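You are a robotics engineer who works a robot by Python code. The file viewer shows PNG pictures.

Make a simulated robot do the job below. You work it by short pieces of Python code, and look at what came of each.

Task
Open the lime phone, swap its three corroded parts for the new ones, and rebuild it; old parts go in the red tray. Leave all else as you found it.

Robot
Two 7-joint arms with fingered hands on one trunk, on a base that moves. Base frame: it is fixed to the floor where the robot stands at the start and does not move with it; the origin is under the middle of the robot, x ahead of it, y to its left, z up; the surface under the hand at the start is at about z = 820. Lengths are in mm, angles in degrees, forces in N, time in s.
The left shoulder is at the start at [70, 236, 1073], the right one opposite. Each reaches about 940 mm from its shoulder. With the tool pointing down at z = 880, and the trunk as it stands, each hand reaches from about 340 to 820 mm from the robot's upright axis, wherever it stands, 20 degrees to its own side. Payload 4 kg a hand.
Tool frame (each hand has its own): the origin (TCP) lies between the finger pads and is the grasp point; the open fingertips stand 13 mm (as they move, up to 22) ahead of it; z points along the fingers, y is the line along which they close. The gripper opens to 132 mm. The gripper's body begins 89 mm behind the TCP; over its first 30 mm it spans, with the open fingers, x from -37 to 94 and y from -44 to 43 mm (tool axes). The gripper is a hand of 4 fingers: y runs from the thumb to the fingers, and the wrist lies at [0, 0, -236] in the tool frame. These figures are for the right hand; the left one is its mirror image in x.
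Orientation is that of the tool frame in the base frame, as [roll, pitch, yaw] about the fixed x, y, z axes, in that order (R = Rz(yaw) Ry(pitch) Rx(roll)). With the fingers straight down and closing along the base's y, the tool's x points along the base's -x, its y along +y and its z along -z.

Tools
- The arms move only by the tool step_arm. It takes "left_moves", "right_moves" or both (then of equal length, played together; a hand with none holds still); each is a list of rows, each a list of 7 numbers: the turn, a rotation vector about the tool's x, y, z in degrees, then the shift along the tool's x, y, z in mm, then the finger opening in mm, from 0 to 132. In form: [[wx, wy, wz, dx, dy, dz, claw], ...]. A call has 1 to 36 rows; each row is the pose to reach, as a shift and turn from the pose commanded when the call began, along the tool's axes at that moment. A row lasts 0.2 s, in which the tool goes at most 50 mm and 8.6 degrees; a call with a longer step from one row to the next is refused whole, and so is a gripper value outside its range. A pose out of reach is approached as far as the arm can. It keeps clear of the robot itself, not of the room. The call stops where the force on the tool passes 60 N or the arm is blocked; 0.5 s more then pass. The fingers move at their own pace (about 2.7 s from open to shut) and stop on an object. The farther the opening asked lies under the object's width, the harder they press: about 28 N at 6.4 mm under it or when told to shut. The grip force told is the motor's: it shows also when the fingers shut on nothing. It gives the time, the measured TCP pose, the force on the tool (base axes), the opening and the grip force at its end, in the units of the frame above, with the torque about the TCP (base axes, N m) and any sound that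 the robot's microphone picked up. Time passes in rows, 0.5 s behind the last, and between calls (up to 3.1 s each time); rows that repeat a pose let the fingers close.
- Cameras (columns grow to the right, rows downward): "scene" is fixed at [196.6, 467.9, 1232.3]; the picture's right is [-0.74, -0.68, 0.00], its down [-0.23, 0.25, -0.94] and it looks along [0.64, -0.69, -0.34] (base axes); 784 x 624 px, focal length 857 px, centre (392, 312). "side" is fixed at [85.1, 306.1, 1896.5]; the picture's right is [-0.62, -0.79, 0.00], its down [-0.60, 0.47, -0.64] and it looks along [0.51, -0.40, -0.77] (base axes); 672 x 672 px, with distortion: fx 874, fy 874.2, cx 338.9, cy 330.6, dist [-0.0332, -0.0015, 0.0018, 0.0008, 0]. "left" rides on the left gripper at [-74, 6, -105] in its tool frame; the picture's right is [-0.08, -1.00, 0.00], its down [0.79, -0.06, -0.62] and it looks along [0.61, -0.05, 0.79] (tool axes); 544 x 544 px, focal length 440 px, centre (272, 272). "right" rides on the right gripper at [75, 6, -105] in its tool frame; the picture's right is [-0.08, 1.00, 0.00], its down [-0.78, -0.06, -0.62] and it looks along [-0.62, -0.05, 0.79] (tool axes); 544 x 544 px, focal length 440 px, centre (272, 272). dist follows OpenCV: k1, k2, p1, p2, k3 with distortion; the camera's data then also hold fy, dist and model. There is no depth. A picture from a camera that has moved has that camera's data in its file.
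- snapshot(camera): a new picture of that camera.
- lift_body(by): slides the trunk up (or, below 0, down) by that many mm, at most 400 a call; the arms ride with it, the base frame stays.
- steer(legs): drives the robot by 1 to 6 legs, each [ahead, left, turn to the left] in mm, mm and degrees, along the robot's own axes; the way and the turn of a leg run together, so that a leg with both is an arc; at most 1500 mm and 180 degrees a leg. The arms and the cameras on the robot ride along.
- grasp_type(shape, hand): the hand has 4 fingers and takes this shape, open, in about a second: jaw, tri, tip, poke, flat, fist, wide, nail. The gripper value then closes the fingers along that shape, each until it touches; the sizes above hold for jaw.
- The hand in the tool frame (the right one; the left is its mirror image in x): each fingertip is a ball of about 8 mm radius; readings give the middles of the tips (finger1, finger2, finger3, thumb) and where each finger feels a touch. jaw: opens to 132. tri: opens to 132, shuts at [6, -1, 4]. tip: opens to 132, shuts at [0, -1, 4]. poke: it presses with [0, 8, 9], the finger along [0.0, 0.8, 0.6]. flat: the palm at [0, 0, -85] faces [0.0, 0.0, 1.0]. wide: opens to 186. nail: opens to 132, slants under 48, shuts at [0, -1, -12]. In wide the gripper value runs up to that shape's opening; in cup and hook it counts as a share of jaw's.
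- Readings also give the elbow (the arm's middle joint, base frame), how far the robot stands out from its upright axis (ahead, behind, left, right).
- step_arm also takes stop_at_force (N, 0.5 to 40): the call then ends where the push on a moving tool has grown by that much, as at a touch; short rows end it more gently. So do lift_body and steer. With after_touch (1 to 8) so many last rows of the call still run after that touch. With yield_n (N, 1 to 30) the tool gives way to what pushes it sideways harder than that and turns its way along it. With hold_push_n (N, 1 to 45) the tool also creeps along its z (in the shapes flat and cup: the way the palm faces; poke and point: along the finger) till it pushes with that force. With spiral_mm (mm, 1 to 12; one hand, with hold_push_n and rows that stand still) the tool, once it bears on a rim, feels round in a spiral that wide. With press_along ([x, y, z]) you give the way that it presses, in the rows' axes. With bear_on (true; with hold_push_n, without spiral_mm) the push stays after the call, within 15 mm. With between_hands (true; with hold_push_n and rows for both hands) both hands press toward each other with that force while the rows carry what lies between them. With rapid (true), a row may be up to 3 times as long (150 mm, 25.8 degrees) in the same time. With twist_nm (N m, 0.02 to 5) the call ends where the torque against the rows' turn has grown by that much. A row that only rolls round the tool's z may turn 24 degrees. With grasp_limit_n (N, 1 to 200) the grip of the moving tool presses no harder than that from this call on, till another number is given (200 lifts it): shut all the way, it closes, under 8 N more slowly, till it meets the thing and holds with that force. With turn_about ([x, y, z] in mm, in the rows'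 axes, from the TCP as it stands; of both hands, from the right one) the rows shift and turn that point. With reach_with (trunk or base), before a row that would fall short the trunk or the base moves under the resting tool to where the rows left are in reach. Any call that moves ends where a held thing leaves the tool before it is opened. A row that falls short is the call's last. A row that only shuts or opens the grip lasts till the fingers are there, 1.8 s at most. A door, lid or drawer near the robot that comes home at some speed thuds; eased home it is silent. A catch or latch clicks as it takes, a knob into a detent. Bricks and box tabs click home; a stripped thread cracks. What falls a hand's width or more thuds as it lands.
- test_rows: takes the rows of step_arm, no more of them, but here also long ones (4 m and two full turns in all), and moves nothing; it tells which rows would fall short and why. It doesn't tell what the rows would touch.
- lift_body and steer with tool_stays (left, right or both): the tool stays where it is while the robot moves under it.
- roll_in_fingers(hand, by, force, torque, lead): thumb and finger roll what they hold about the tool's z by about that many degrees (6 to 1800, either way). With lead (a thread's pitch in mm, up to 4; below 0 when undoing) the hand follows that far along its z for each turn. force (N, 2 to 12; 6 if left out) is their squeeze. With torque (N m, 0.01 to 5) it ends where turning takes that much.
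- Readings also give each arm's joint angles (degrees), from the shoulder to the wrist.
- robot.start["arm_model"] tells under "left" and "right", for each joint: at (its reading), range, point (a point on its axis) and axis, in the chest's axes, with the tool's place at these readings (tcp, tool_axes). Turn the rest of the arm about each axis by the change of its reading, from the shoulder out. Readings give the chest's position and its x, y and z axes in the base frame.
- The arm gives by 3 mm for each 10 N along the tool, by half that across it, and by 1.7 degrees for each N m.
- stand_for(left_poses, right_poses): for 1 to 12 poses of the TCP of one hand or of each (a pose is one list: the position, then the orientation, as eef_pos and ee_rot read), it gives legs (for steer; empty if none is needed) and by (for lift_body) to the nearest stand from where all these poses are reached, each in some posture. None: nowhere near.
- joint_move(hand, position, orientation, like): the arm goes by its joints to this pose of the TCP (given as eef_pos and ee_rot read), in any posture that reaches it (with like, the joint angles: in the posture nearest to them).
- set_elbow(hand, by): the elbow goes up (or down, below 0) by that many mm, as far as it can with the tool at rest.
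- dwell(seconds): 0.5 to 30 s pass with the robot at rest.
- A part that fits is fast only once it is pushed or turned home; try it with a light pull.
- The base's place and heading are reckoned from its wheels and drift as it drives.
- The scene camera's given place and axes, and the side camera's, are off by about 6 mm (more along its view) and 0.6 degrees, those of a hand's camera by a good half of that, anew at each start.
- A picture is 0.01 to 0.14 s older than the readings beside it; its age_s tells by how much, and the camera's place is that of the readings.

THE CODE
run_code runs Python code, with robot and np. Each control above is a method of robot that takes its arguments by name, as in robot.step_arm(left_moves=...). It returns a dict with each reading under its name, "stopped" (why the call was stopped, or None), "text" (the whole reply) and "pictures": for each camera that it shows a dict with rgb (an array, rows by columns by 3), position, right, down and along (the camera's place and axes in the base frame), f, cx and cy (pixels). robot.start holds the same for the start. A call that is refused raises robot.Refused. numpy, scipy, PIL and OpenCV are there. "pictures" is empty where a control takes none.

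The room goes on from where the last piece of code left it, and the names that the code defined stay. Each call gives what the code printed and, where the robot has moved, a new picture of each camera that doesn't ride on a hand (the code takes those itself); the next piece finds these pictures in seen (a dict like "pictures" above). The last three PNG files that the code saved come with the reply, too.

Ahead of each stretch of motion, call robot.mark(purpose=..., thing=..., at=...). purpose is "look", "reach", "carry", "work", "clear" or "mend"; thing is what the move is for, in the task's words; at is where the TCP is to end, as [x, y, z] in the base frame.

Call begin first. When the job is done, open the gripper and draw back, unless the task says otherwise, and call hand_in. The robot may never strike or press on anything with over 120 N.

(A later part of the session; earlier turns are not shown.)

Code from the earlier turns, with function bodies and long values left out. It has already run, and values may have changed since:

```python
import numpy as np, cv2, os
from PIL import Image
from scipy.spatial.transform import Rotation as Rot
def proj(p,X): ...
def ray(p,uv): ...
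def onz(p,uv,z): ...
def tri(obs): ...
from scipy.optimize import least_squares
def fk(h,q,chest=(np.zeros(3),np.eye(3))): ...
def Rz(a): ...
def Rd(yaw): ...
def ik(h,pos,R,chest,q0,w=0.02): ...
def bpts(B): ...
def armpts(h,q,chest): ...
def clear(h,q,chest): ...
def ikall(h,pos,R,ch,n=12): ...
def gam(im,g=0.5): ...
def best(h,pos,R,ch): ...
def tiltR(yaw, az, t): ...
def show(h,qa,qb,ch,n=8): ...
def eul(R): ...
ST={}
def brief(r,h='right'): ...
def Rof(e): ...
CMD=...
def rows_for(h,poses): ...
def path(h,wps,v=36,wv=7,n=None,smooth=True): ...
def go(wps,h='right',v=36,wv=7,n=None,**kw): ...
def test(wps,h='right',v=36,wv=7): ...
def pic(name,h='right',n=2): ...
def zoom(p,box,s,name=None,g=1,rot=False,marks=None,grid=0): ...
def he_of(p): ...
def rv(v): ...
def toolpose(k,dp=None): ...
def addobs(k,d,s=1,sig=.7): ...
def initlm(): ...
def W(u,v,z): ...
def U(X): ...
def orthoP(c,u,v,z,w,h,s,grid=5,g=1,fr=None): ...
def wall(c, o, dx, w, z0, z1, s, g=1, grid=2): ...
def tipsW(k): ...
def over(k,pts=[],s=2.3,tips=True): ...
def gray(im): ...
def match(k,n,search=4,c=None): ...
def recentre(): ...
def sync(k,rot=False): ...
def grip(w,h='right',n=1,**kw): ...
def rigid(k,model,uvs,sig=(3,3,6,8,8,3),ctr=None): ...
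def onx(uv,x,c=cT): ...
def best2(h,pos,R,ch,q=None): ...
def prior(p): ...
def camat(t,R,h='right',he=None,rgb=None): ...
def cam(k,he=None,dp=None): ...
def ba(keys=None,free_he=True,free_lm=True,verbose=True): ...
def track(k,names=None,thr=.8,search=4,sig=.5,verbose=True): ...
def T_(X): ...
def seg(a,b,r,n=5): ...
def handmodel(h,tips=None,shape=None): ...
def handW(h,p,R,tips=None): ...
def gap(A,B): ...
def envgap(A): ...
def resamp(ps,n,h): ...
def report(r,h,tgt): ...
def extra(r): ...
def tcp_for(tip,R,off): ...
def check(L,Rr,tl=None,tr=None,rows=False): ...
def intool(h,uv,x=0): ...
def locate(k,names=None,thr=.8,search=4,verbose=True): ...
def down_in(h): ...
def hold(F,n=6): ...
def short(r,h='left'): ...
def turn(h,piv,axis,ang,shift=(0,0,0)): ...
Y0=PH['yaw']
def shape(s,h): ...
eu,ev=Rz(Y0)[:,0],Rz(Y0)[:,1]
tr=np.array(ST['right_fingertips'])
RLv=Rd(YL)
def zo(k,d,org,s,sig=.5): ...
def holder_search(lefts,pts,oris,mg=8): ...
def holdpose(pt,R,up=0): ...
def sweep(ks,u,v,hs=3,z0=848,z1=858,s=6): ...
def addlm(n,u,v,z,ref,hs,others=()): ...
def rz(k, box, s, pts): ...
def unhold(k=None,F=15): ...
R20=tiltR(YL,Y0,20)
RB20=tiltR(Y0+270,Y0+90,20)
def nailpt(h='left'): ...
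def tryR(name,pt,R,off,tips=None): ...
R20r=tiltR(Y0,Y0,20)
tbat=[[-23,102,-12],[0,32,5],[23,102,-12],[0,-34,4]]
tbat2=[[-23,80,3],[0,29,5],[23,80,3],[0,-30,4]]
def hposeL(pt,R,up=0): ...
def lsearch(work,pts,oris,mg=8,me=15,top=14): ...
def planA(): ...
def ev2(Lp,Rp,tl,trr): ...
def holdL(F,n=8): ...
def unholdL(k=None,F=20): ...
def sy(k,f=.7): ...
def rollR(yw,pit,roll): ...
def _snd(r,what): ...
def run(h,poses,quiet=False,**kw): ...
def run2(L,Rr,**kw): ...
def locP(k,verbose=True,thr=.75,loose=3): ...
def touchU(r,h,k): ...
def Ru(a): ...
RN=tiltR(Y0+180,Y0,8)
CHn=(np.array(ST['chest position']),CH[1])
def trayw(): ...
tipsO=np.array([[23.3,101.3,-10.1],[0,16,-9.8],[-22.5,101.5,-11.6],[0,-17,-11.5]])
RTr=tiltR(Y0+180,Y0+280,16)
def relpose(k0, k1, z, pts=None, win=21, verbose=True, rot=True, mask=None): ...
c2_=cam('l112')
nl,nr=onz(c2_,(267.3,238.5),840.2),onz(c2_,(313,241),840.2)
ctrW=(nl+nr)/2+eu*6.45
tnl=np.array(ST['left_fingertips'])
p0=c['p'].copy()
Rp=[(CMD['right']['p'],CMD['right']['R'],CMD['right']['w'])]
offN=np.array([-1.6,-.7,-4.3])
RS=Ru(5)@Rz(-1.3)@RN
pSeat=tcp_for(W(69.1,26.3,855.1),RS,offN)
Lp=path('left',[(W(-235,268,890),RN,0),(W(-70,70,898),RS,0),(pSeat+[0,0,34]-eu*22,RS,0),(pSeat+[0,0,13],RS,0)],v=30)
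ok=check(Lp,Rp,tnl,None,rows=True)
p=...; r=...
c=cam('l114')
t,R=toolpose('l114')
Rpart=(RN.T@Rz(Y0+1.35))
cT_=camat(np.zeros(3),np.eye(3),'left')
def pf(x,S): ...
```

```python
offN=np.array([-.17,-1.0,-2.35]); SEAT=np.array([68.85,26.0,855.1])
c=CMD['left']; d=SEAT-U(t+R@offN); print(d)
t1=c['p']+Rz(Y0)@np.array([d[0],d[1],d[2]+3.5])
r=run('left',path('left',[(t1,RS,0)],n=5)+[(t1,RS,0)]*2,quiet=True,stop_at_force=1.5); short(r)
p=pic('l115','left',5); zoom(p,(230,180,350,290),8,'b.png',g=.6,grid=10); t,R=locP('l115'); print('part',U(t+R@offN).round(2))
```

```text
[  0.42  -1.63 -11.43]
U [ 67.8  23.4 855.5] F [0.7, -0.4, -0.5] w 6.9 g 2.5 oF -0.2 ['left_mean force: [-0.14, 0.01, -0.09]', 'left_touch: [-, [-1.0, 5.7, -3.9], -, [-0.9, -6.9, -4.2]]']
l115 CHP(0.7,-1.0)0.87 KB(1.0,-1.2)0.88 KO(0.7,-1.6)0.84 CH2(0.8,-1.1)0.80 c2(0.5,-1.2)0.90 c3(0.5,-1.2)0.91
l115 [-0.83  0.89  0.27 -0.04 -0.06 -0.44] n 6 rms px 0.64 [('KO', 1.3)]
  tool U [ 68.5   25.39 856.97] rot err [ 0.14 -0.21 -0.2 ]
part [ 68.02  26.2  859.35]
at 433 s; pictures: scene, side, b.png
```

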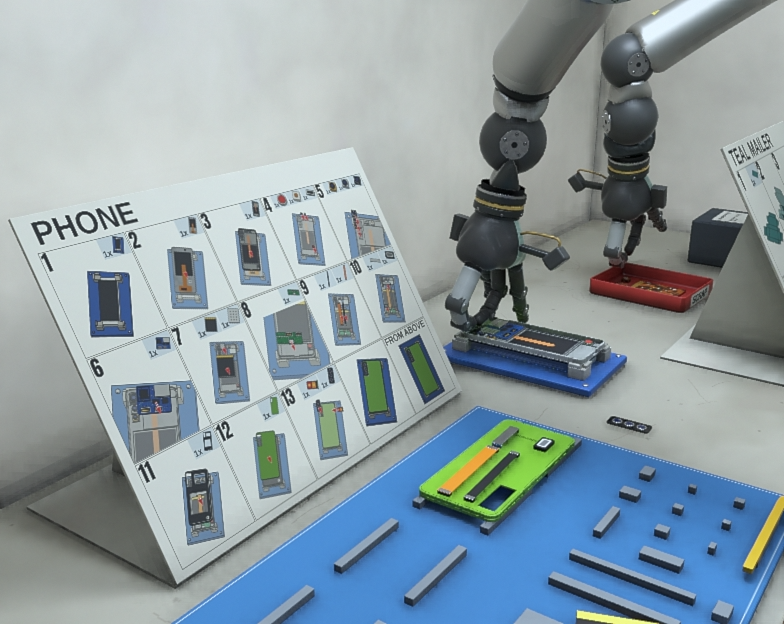

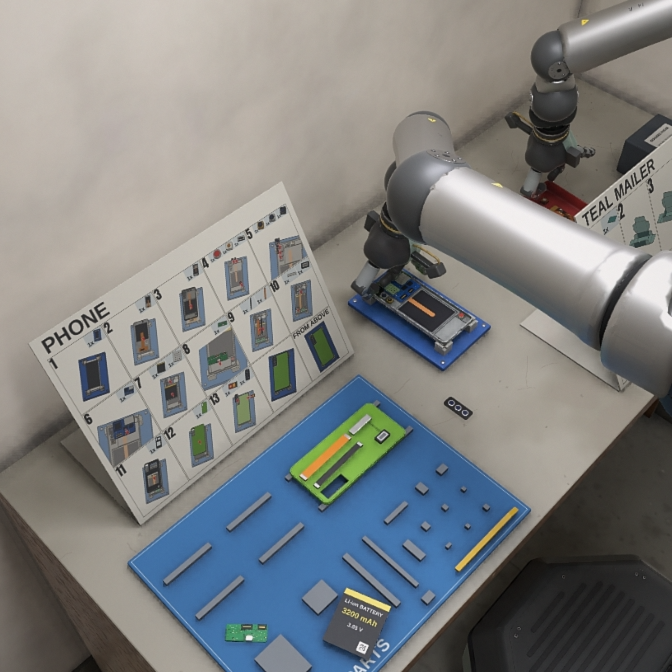

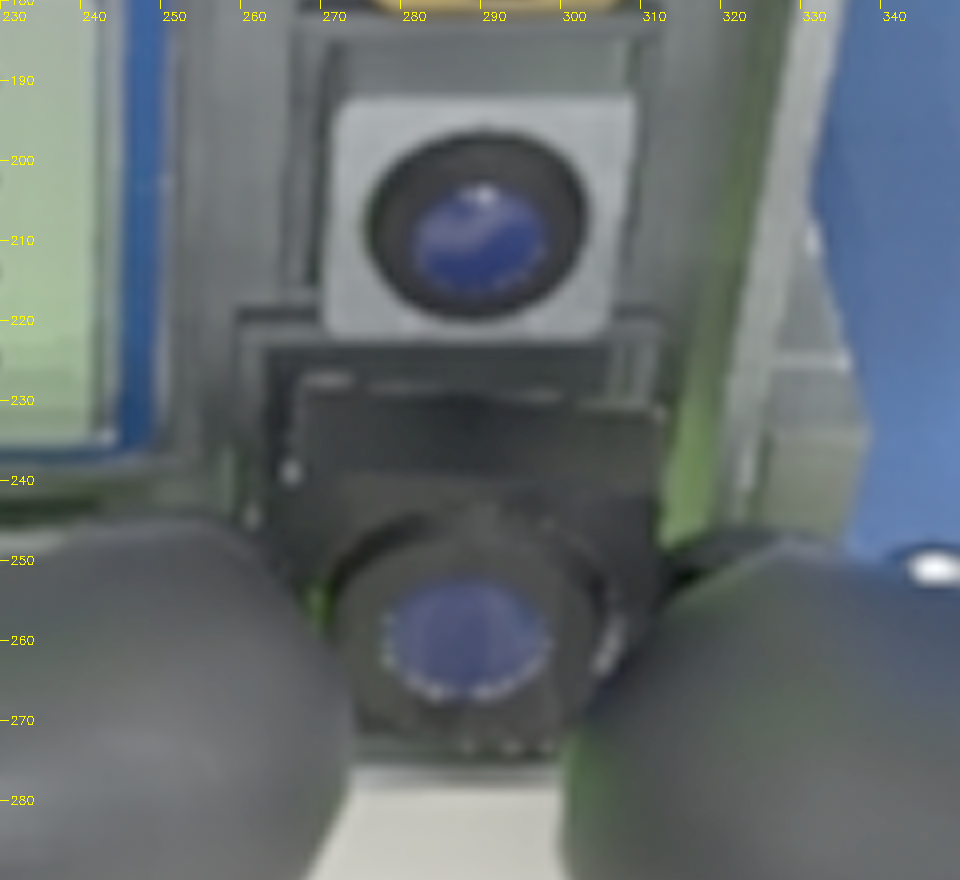

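```python
c=CMD['left']
t1=c['p']+Rz(Y0)@np.array([1.3,0,-1.5])
r=run('left',path('left',[(t1,RS,0)],n=2)+[(t1+[0,0,-d],RS,0) for d in np.arange(.6,5.5,.6)],quiet=True,stop_at_force=1.2); short(r)
p=pic('l116','left',5); zoom(p,(230,180,350,290),8,'b.png',g=.6,grid=10); t,R=locP('l116'); print('part',U(t+R@offN).round(2)); touchU(r,'left','l116')
```

```text
L t 435.3 U [ 71.3  24.3 852.5] err [-1.7 -0.2  3.3] [ 0.2 -0.2  0.3] F [0.3, 0.9, 0.8] M [0.01, 0.04, -0.03] w 7.1 g 2.1 q [82, -3, -117, 53, -63, 0, 58] clr 73
   >> left_touch: [-, [-1.6, 6.0, -3.3], -, [-1.8, -7.2, -4.1]]
   >> stopped in row 10 (left hand): the force on the tool changed by as much as was asked; the commanded pose now lies on the row's line, as far along as the tool got
U [ 71.3  24.3 852.5] F [0.3, 0.9, 0.8] w 7.1 g 2.1 oF 0.7 ['left_touch: [-, [-1.6, 6.0, -3.3], -, [-1.8, -7.2, -4.1]]', "stopped in row 10 (left hand): the force on the tool changed by as much as was asked; the commanded pose now lies on the row's line, as far along as the tool got"]
l116 CHP(0.2,-0.7)0.87 KB(0.3,-0.8)0.88 KO(0.1,-1.0)0.85 CH2(0.4,-0.8)0.86 c2(0.0,-0.4)0.91 c3(-0.1,-0.4)0.92
l116 [ 0.35  0.42 -0.51  0.02 -0.08 -0.47] n 6 rms px 0.62 [('KO', 1.3)]
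  tool U [ 71.72  25.09 852.23] rot err [ 0.18 -0.21 -0.24]
part [ 71.24  25.89 854.61]
  touch at [ 69.5  18.9 854.7]
  touch at [ 69.5  32.  856.7]
at 435 s; pictures: scene, side, b.png
```

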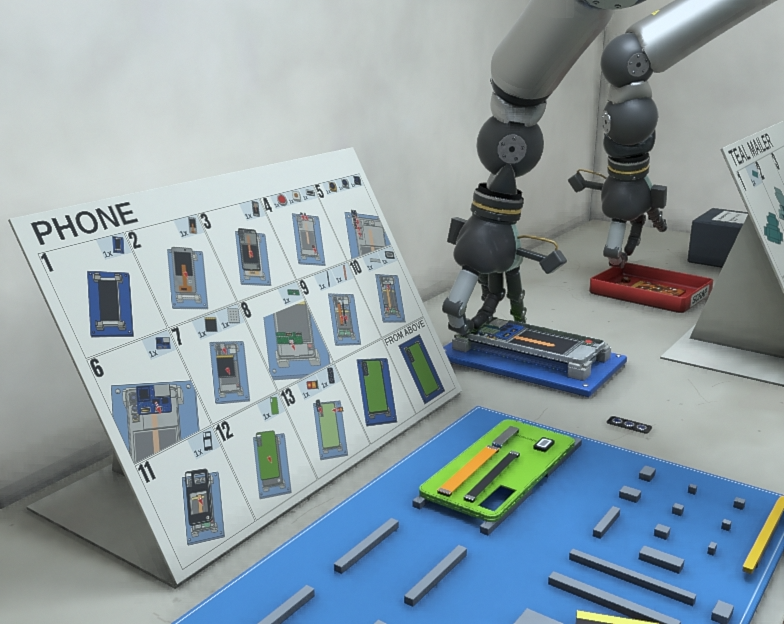

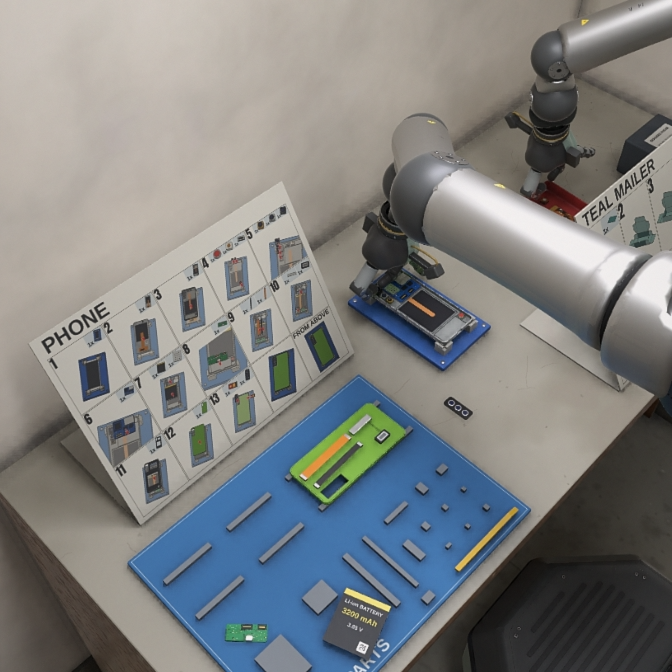

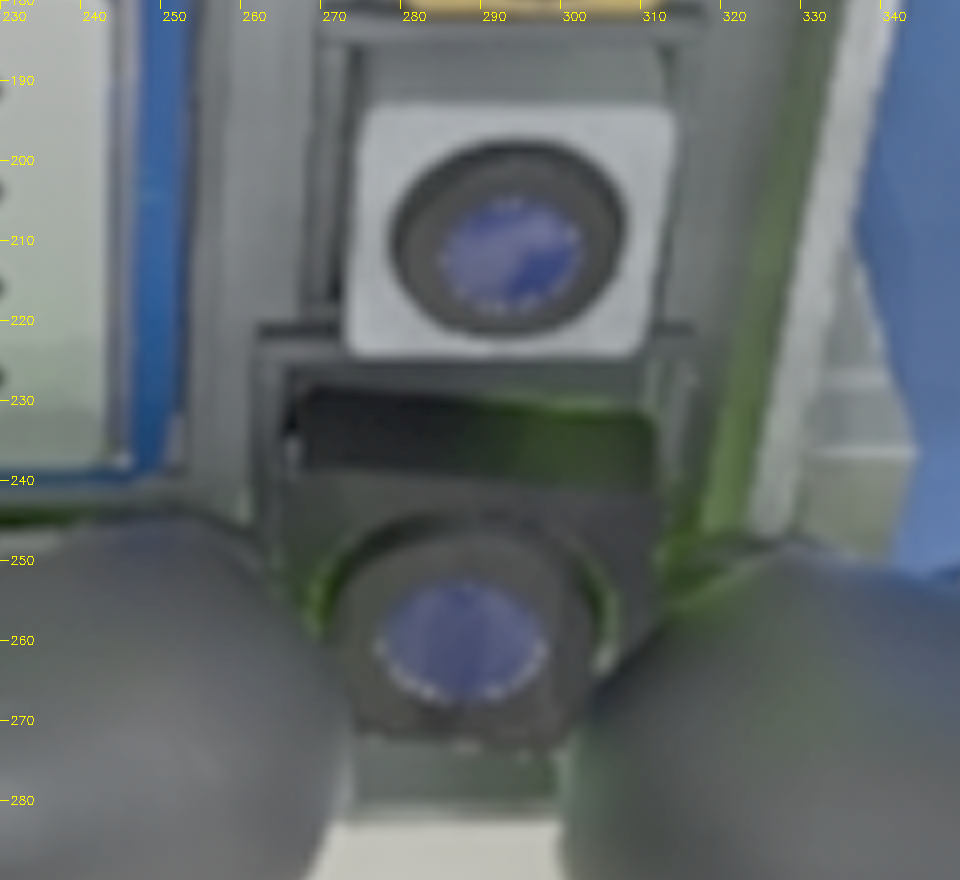

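```python
print('cmd',U(CMD['left']['p']).round(2))
c=CMD['left']; p0=c['p'].copy()
r=run('left',[(p0-eu*d,RS,0) for d in (.2,.4,.6,.8,1.0,1.2,1.2,1.2)],quiet=True,hold_push_n=1.2,press_along=down_in('left')); short(r)
p=pic('l117','left',5); zoom(p,(230,180,350,290),8,'b.png',g=.6,grid=10); t,R=locP('l117'); offN=np.array([-1.4,-.85,-4.0]); print('part',U(t+R@offN).round(2)); touchU(r,'left','l117')
```

```text
cmd [ 71.31  24.35 852.5 ]
U [ 70.1  24.6 851.6] F [1.1, 0.8, 1.3] w 7.0 g 2.9 oF 0.0 ['left_mean force: [1.71, 0.96, 1.2]', 'left_touch: [-, [-1.1, 5.5, -4.1], -, [-3.1, -7.7, -4.1]]']
l117 CHP(-0.1,-0.5)0.87 KB(0.2,-0.8)0.86 KO(-0.1,-1.0)0.84 CH2(0.0,-0.7)0.83 c2(-0.3,-0.5)0.87 c3(-0.4,-0.5)0.90
l117 [ 0.36  0.42 -0.05  0.02 -0.09 -0.54] n 6 rms px 0.67 [('KO', 1.3)]
  tool U [ 70.29  24.71 852.02] rot err [ 0.19 -0.22 -0.3 ]
part [ 68.35  25.27 855.84]
  touch at [ 68.5  18.9 855.4]
  touch at [ 66.8  32.2 856.3]
at 437 s; pictures: scene, side, b.png
```

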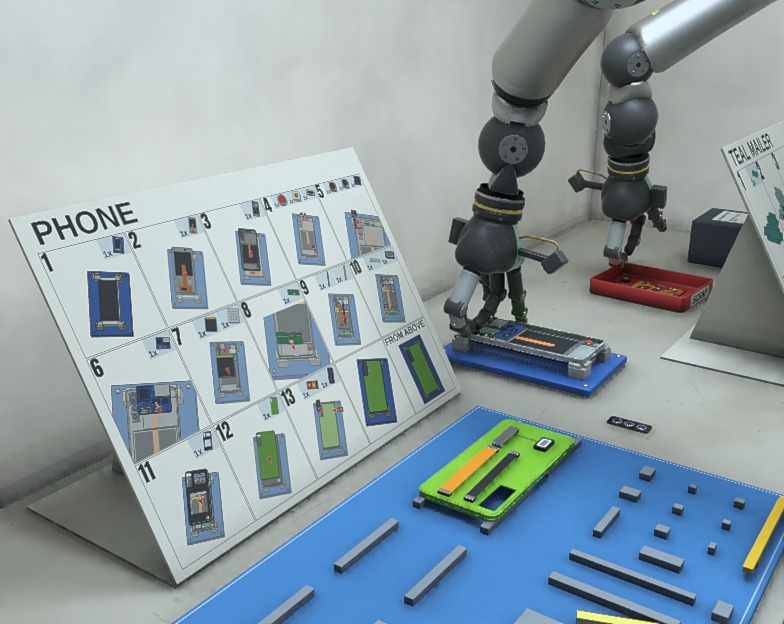

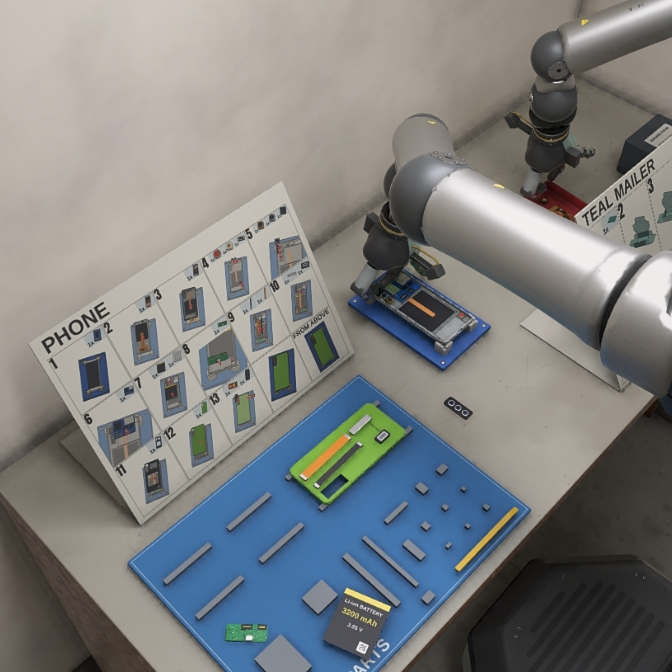

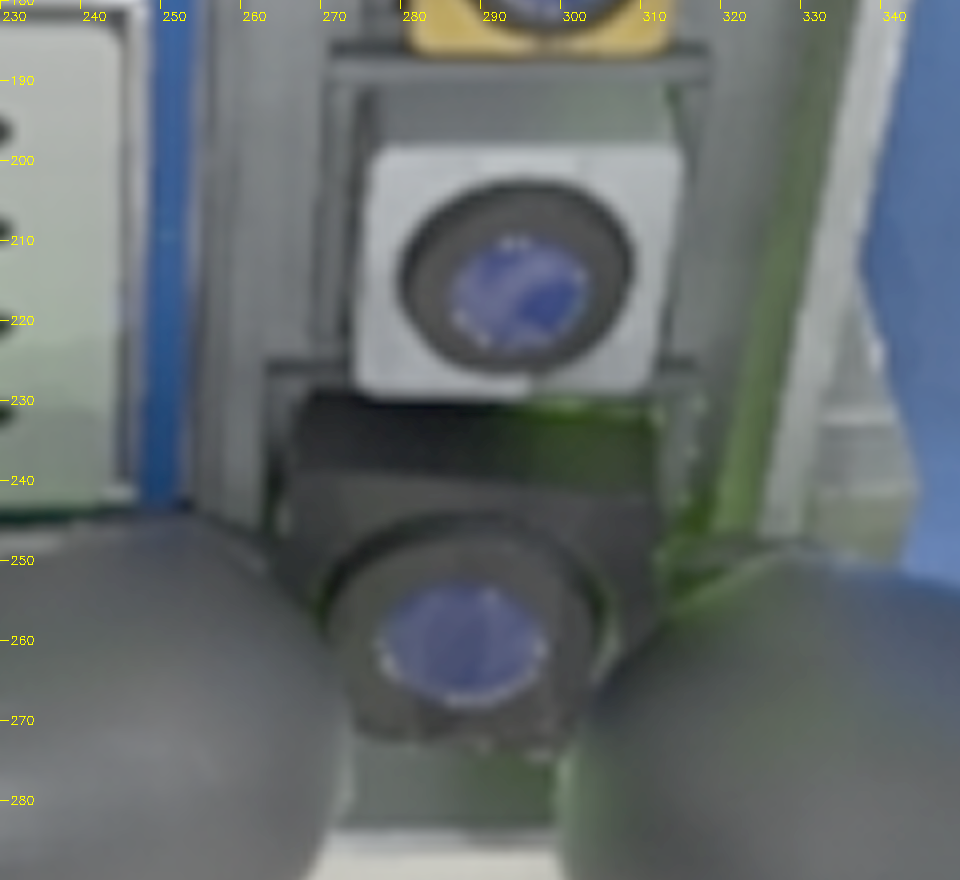

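```python
c=CMD['left']; p0=c['p'].copy()+eu*.15+ev*.1
r=run('left',[(p0,RS,0),(p0,RS,10.5),(p0,RS,10.5),(p0+[0,0,.3],RS,10.5),(p0+[0,0,2],RS,10.5),(p0+[0,0,4],RS,10.5)],quiet=True); short(r)
p=pic('l118','left',5); zoom(p,(230,180,350,290),8,'b.png',g=.6,grid=10); t,R=locP('l118')
Image.fromarray(orthoP(cam('l118'),62,26,854.5,26,34,28,grid=2,g=.7)).save('a.png')
```

```text
U [ 70.3  24.6 854.9] F [0.2, 0.2, 0.2] w 10.6 g 0.0 oF -0.1 []
l118 CHP(-0.7,-0.9)0.86 KB(-0.3,-1.1)0.89 KO(-0.6,-1.5)0.85 CH2(-0.4,-0.8)0.84 c2(-1.1,-1.1)0.91 c3(-1.0,-1.1)0.92
l118 [ 0.37  0.86  0.77 -0.   -0.06 -0.65] n 6 rms px 0.62 [('KO', 1.3)]
  tool U [ 70.54  25.18 856.61] rot err [ 0.14 -0.19 -0.38]
at 439 s; pictures: scene, side, b.png, a.png
```

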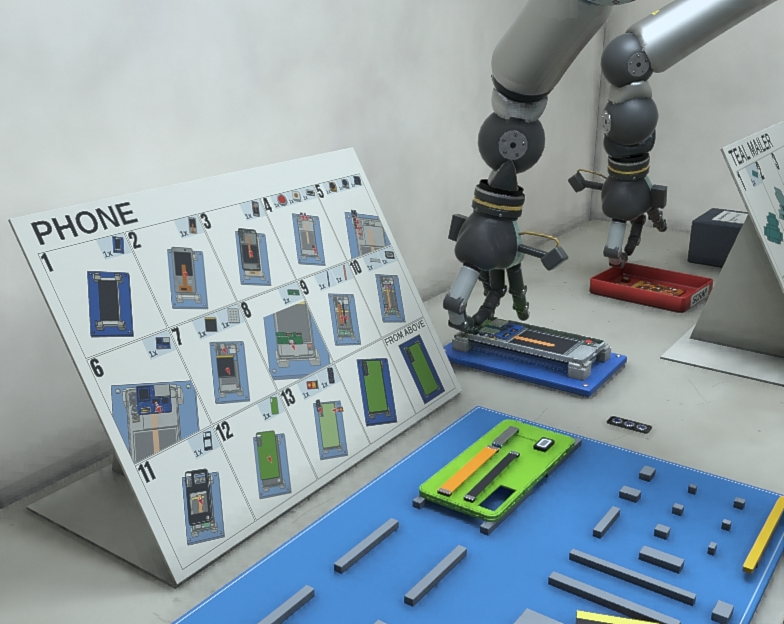

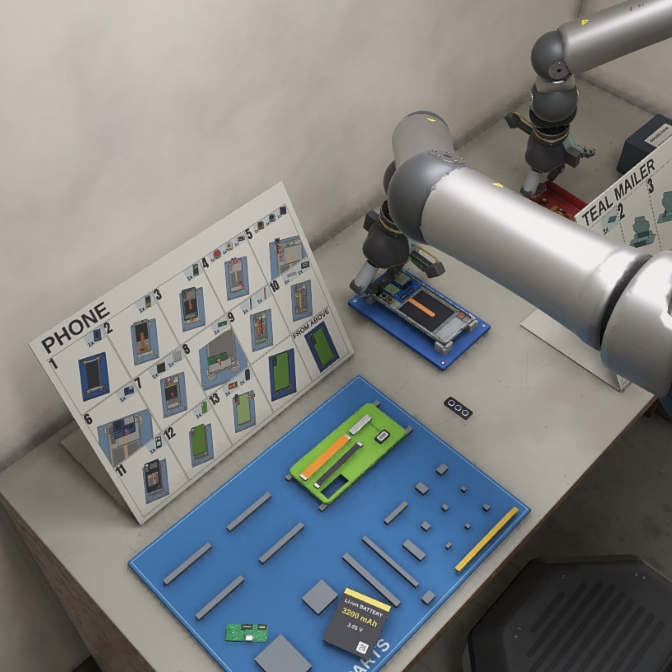

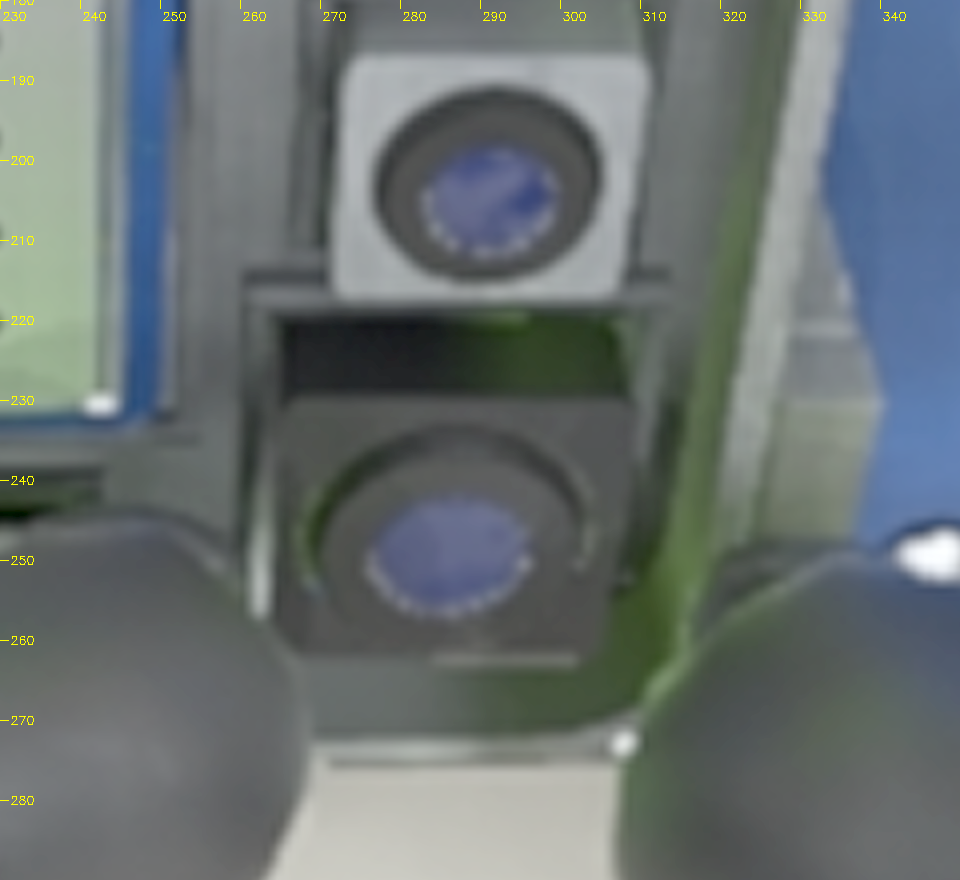

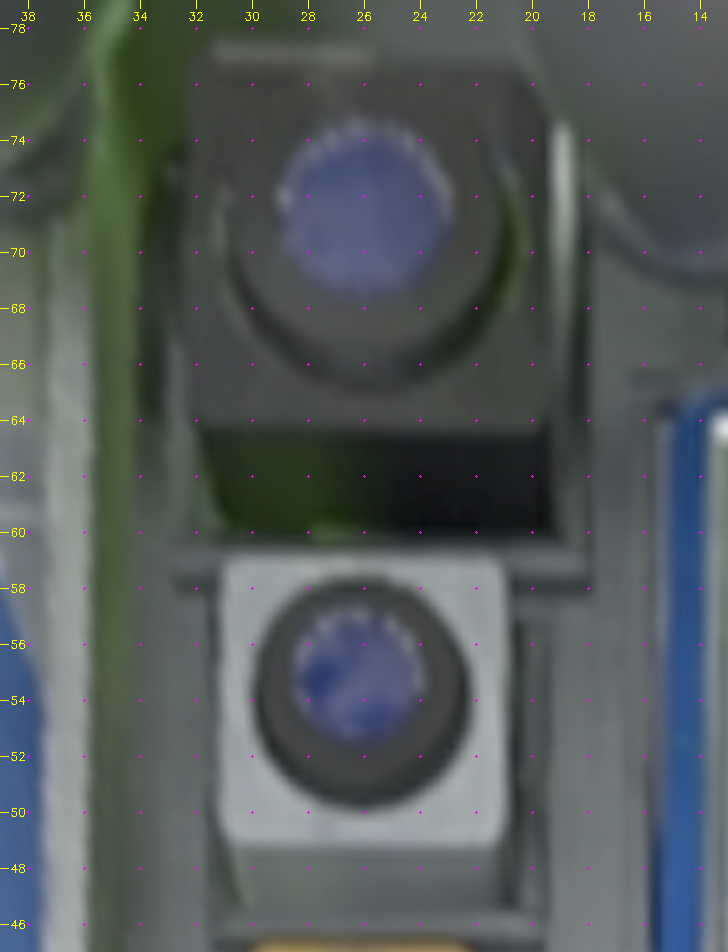

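```python
robot.mark(purpose='work',thing='new camera',at=[float(x) for x in W(73.3,25.1,853)])
c=CMD['left']; d=np.array([73.0,25.1,856.0])-U(t); t1=c['p']+Rz(Y0)@d
r=run('left',path('left',[(t1,RS,0)],n=4)+[(t1,RS,0)]*2,quiet=True,grasp_limit_n=2.5); short(r)
c=CMD['left']
r=run('left',[(c['p'],RS,0)]*8,quiet=True,hold_push_n=3,press_along=down_in('left')); short(r)
p=pic('l119','left',5); zoom(p,(230,180,350,290),8,'b.png',g=.6,grid=10); t,R=locP('l119'); touchU(r,'left','l119')
```

```text
U [ 72.3  25.2 853.6] F [0.4, -0.5, 0.6] w 0.1 g 2.3 oF -1.0 ['left_mean force: [0.15, 0.39, -0.15]']
!!!! heard: snap
U [ 72.6  24.6 850.8] F [-1.1, -1.1, 2.0] w 0.1 g 2.6 oF 0.1 ['left_mean force: [0.2, 0.0, 1.91]', 'heard: snap']
l119 CHP(0.0,-0.3)0.84 KB(0.3,-0.6)0.87 KO(-0.0,-0.9)0.85 CH2(0.3,-0.4)0.82 c2(-0.4,-0.4)0.91 c3(-0.4,-0.4)0.92
l119 [ 0.19  0.11  0.3   0.05 -0.09 -0.73] n 6 rms px 0.62 [('KO', 1.3)]
  tool U [ 72.15  24.89 852.41] rot err [ 0.2  -0.22 -0.47]
at 443 s; pictures: scene, side, b.png
```

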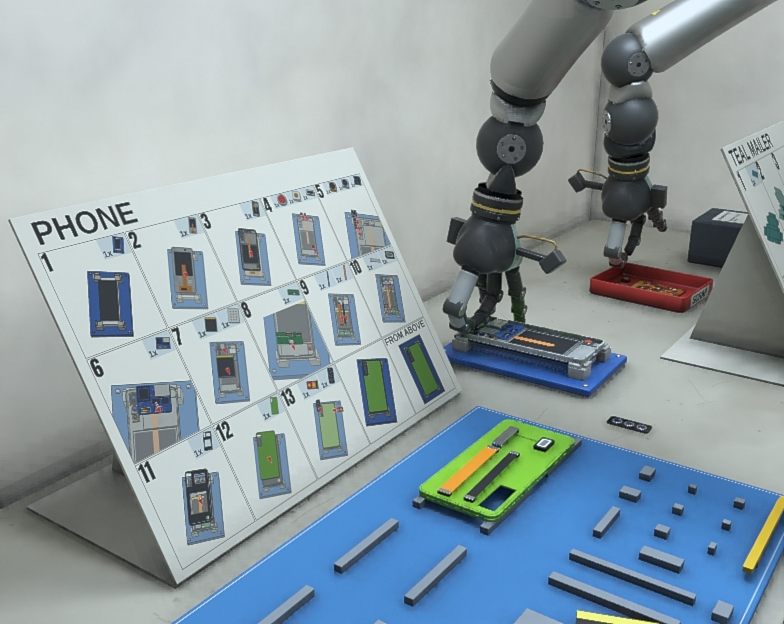

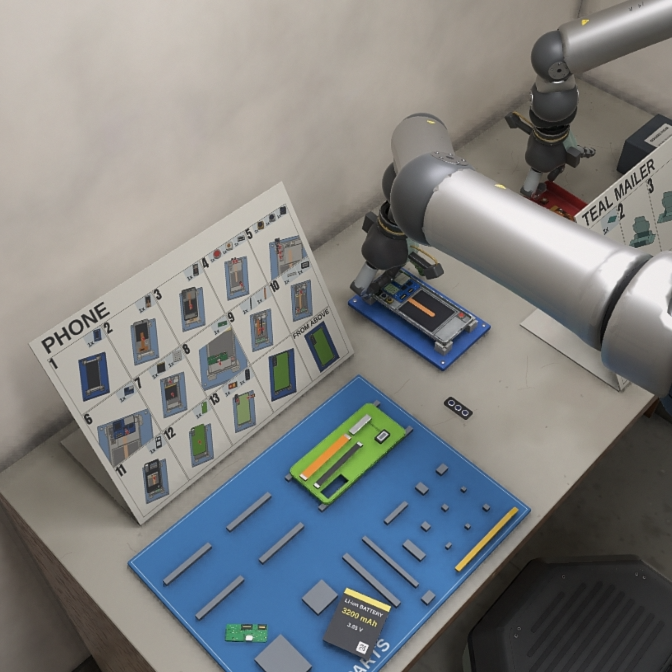

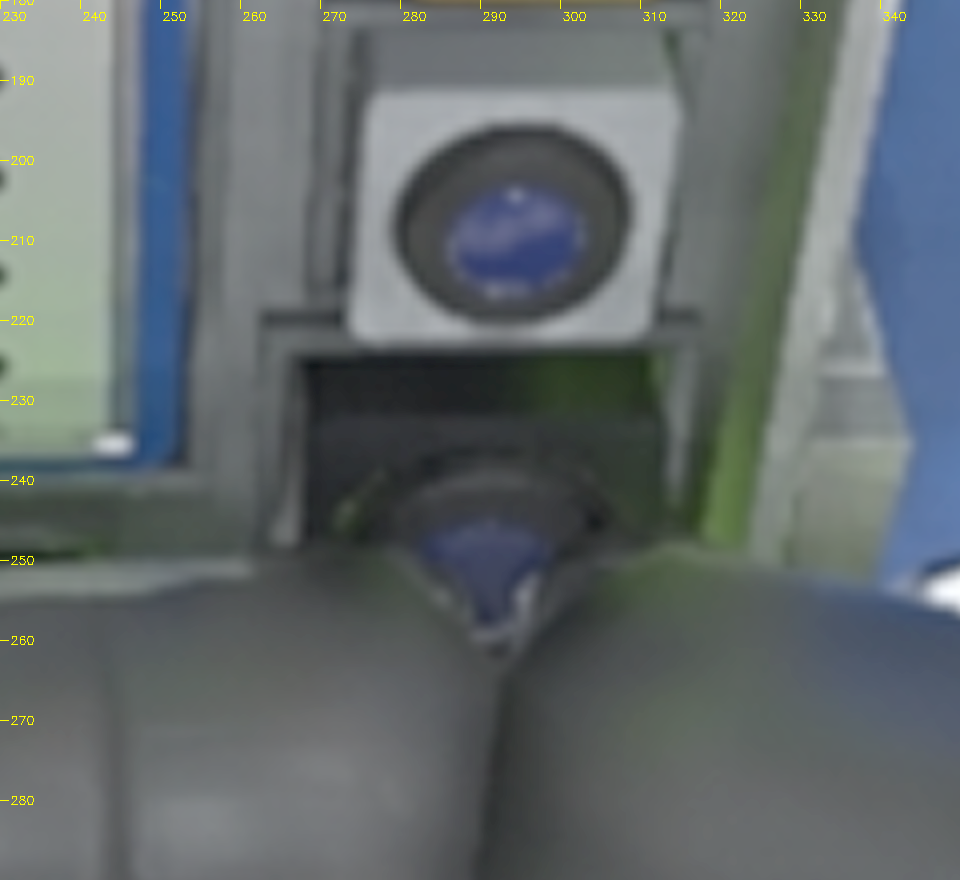

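```python
def desc(R):
    z=Rz(-Y0)@R[:,2]; y=Rz(-Y0)@R[:,1]; return 'z',z.round(2),'y',y.round(2)
print('R20',desc(R20),'R20r',desc(R20r),'RB20',desc(RB20),'RLv',desc(RLv))
sdp=seen['side']
Image.fromarray(orthoP(sdp,-235,480,830,240,200,4,grid=20,g=.9)).save('a.png')
print(tbat,tbat2,tr)
for yaw,az,t_ in [(90,270,15),(90,270,10),(90,0,0),(270,90,15),(270,270,15)]:
    R=tiltR(Y0+yaw,Y0+az,t_); p_=tcp_for(W(55.2,5.2,852),R,(-5.6,-3,14.3)); q,e=best2('right',p_,R,CHn,[88,4,-124,74,-43,-10,-104+(180-yaw) if yaw<200 else 166]); B=handW('right',p_,R,np.array([[23,95,-6],[0,10,4],[-23,95,-6],[0,-12,4]]))
    print(yaw,az,t_,round(e,2),q.round(0),round(clear('right',q,CHn)),round(envgap(B)))
```

```text
R20 ('z', array([ 0.34,  0.  , -0.94]), 'y', array([-0., -1., -0.])) R20r ('z', array([ 0.34,  0.  , -0.94]), 'y', array([-0.,  1.,  0.])) RB20 ('z', array([-0.  ,  0.34, -0.94]), 'y', array([ 1., -0., -0.])) RLv ('z', array([ 0.,  0., -1.]), 'y', array([-0., -1.,  0.]))
[[-23, 102, -12], [0, 32, 5], [23, 102, -12], [0, -34, 4]] [[-23, 80, 3], [0, 29, 5], [23, 80, 3], [0, -30, 4]] [[ 23.1  11.2 -33.2]
 [ -0.1  10.9 -33.5]
 [-23.5  11.6 -33.1]
 [  0.1   0.5   4.1]]
90 270 15 8.43 [  82.  -22. -138.   33.  -69.   25.  -28.] 70 47
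90 270 10 0.01 [  83.  -18. -134.   36.  -67.   24.  -29.] 72 57
90 0 0 0.0 [  87.   -6. -127.   53.  -57.   19.  -24.] 91 79
270 90 15 0.0 [  84.    7. -118.   61.  -49.   16.  150.] 107 67
270 270 15 16.8 [  82.  -22. -137.   33.  -69.   24.  152.] 65 9
at 443 s; pictures: a.png
```

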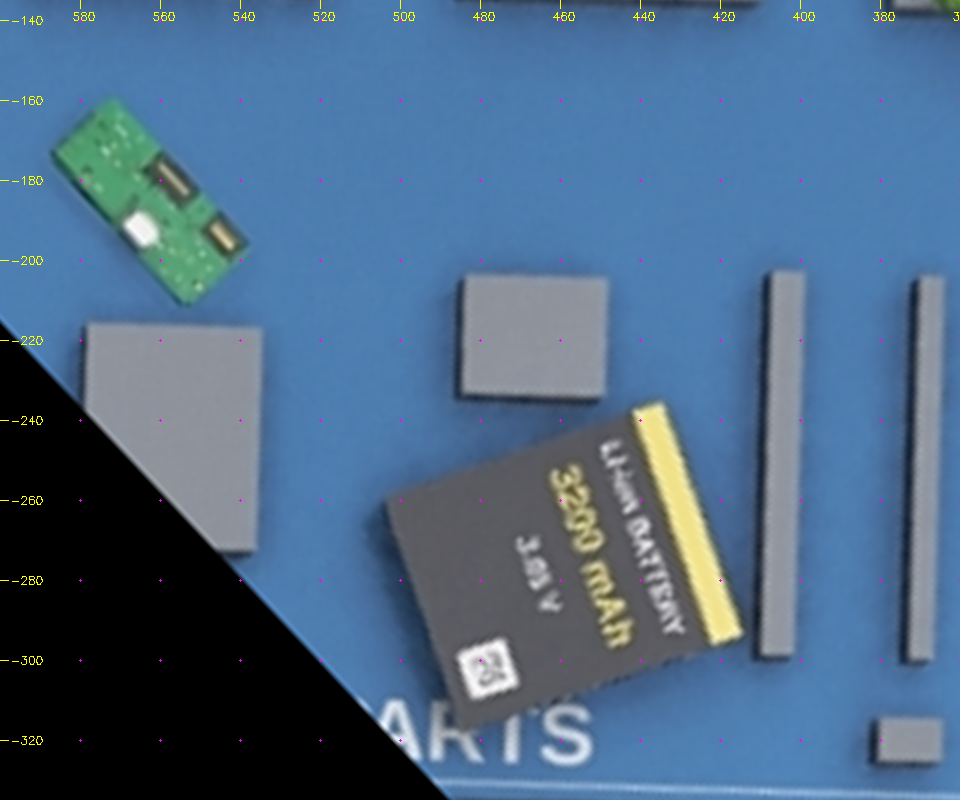

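```python
CTL=np.array([-5.6,-1.5,14.3])
RBp=Rz(-70.8)@R20; pBp=tcp_for(W(-276.6,452,828),RBp,CTL)
RSh=Rd(Y0+90); pShr=tcp_for(W(55.2,5.2,852.1),RSh,(0,-3,14.3))
print(U(pBp),U(pShr)); q,e=best2('left',pBp,RBp,CHn,ST['left_joint angles']); print(q.round(0),e,clear('left',q,CHn))
cl_,cr_=CMD['left'],CMD['right']
Lp=path('left',[(cl_['p']+[0,0,18],RS,0),(W(35,50,900),RS,10),(W(-150,270,915),Rz(-45)@R20,30),(pBp+[0,0,45],RBp,46)],v=38)
Rp=path('right',[(cr_['p']+[0,0,25],RTr,14),(W(25,-300,905),tiltR(Y0+165,Y0+280,12),14),(W(45,-60,900),RSh,14),(pShr+[0,0,26],RSh,14)],v=30)
n=max(len(Lp),len(Rp)); print(len(Lp),len(Rp))
ok=check(Lp,Rp,tnl,tipsO,rows=True); ev2(Lp,Rp,tnl,tipsO)
```

```text
[-277.89  451.16  843.35] [ 52.2   5.2 866.4]
[  84.   99. -128.  111.  -40.    4.  -65.] 0.002069599632431383 295.82164468813164
18 19
rows 19 hand gap min 213 end 463 env L 40 R 83
['every row is in reach']
n 19 gap [223, 226, 213, 213, 223, 245, 268, 283, 304, 330, 359, 390, 417, 433, 449, 469, 475, 469, 463]
 env 40 arm 188 clrL 72 clrR 91
at 443 s; pictures: scene, side
```

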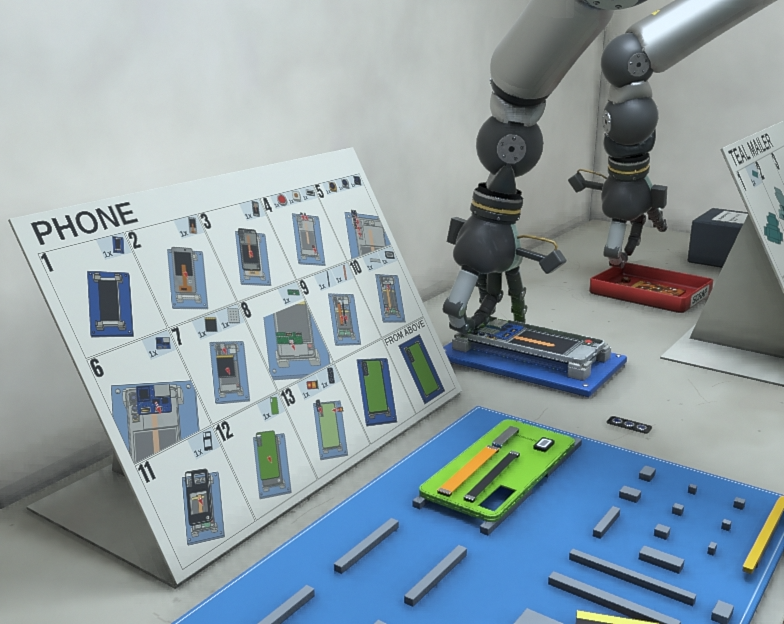

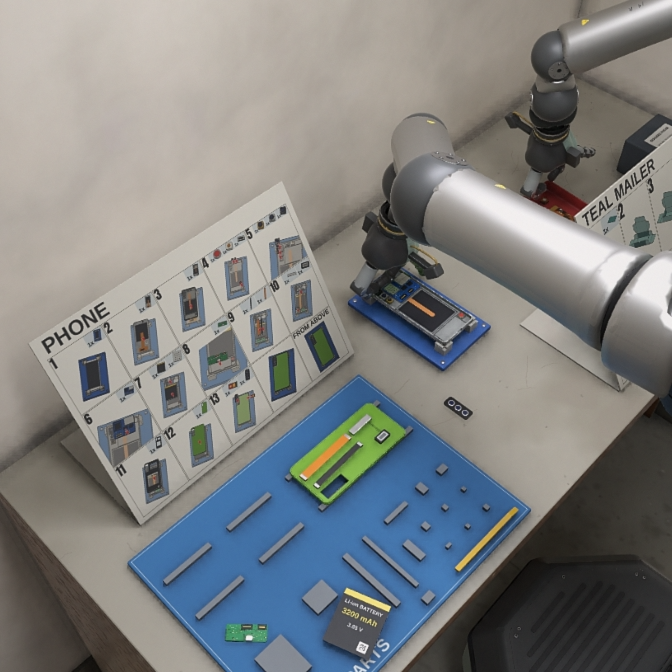

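```python
Lp=path('left',[(cl_['p']+[0,0,18],RS,0),(W(35,50,900),RS,5),(W(-150,270,915),Rz(-45)@R20,70),(pBp+[0,0,45],RBp,120)],v=38)
Rp=path('right',[(cr_['p']+[0,0,25],RTr,14),(W(25,-300,905),tiltR(Y0+165,Y0+280,12),20),(W(45,-60,900),RSh,100),(pShr+[0,0,28],RSh,120)],v=30)
robot.mark(purpose='reach',thing='new battery (left hand) and loosened shield (right hand)',at=[float(x) for x in pBp+[0,0,45]])
r=run2(Lp,Rp)
r=shape('tip','right'); r=shape('tip','left')
print(ST['left_fingertips'],ST['right_fingertips'])
p=pic('p105','right',4); zoom(p,(0,0,544,544),1.6,'a.png',g=.8,grid=50); t,R=locP('p105')
p=pic('l120','left',3); zoom(p,(0,0,544,544),1.6,'b.png',g=.8,grid=50)
Image.fromarray(orthoP(cam('p105'),57,10,852.75,50,45,18,grid=5,g=.9)).save('c.png')
```

```text
L t 448.0 U [-280.3  447.1  886.6] err [-1.7 -4.4 -1.8] [ 0.  -0.2  0.3] F [-0.4, -0.5, -0.1] M [-0.03, -0.01, 0.04] w 115.8 g 0.1 q [86, 105, -120, 117, -49, 3, -64] clr 319
R t 448.0 U [ 56.3   6.3 897.3] err [3.9 1.7 2.9] [-0.1  0.5 -0.5] F [-1.2, -0.4, 1.2] M [-0.01, 0.0, 0.01] w 117.1 g 0.0 q [83, -3, -109, 48, -71, 8, -34] clr 91
[[-22.3, 103.5, -11.9], [-0.6, 73.5, 4.5], [23.6, 102.1, -11.6], [-0.1, -74.8, 3.0]] [[24.0, 102.3, -12.3], [0.1, 73.7, 4.7], [-22.5, 100.8, -10.7], [0.0, -76.5, 4.4]]
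p105 FC(-1.0,-0.9)0.98 CHP(-0.2,-1.2)0.88 KB(-0.2,-1.1)0.89 KO(-0.6,-1.6)0.93 CH2(0.1,-1.2)0.88 c2(-0.8,-1.3)0.92 c3(-0.8,-1.3)0.93
p105 [ 0.42  0.76  1.19 -0.15 -0.11 -0.67] n 7 rms px 0.65 []
  tool U [ 56.4    6.29 897.41] rot err [-0.21  0.22 -1.03]
at 450 s; pictures: scene, side, a.png, b.png, c.png
```

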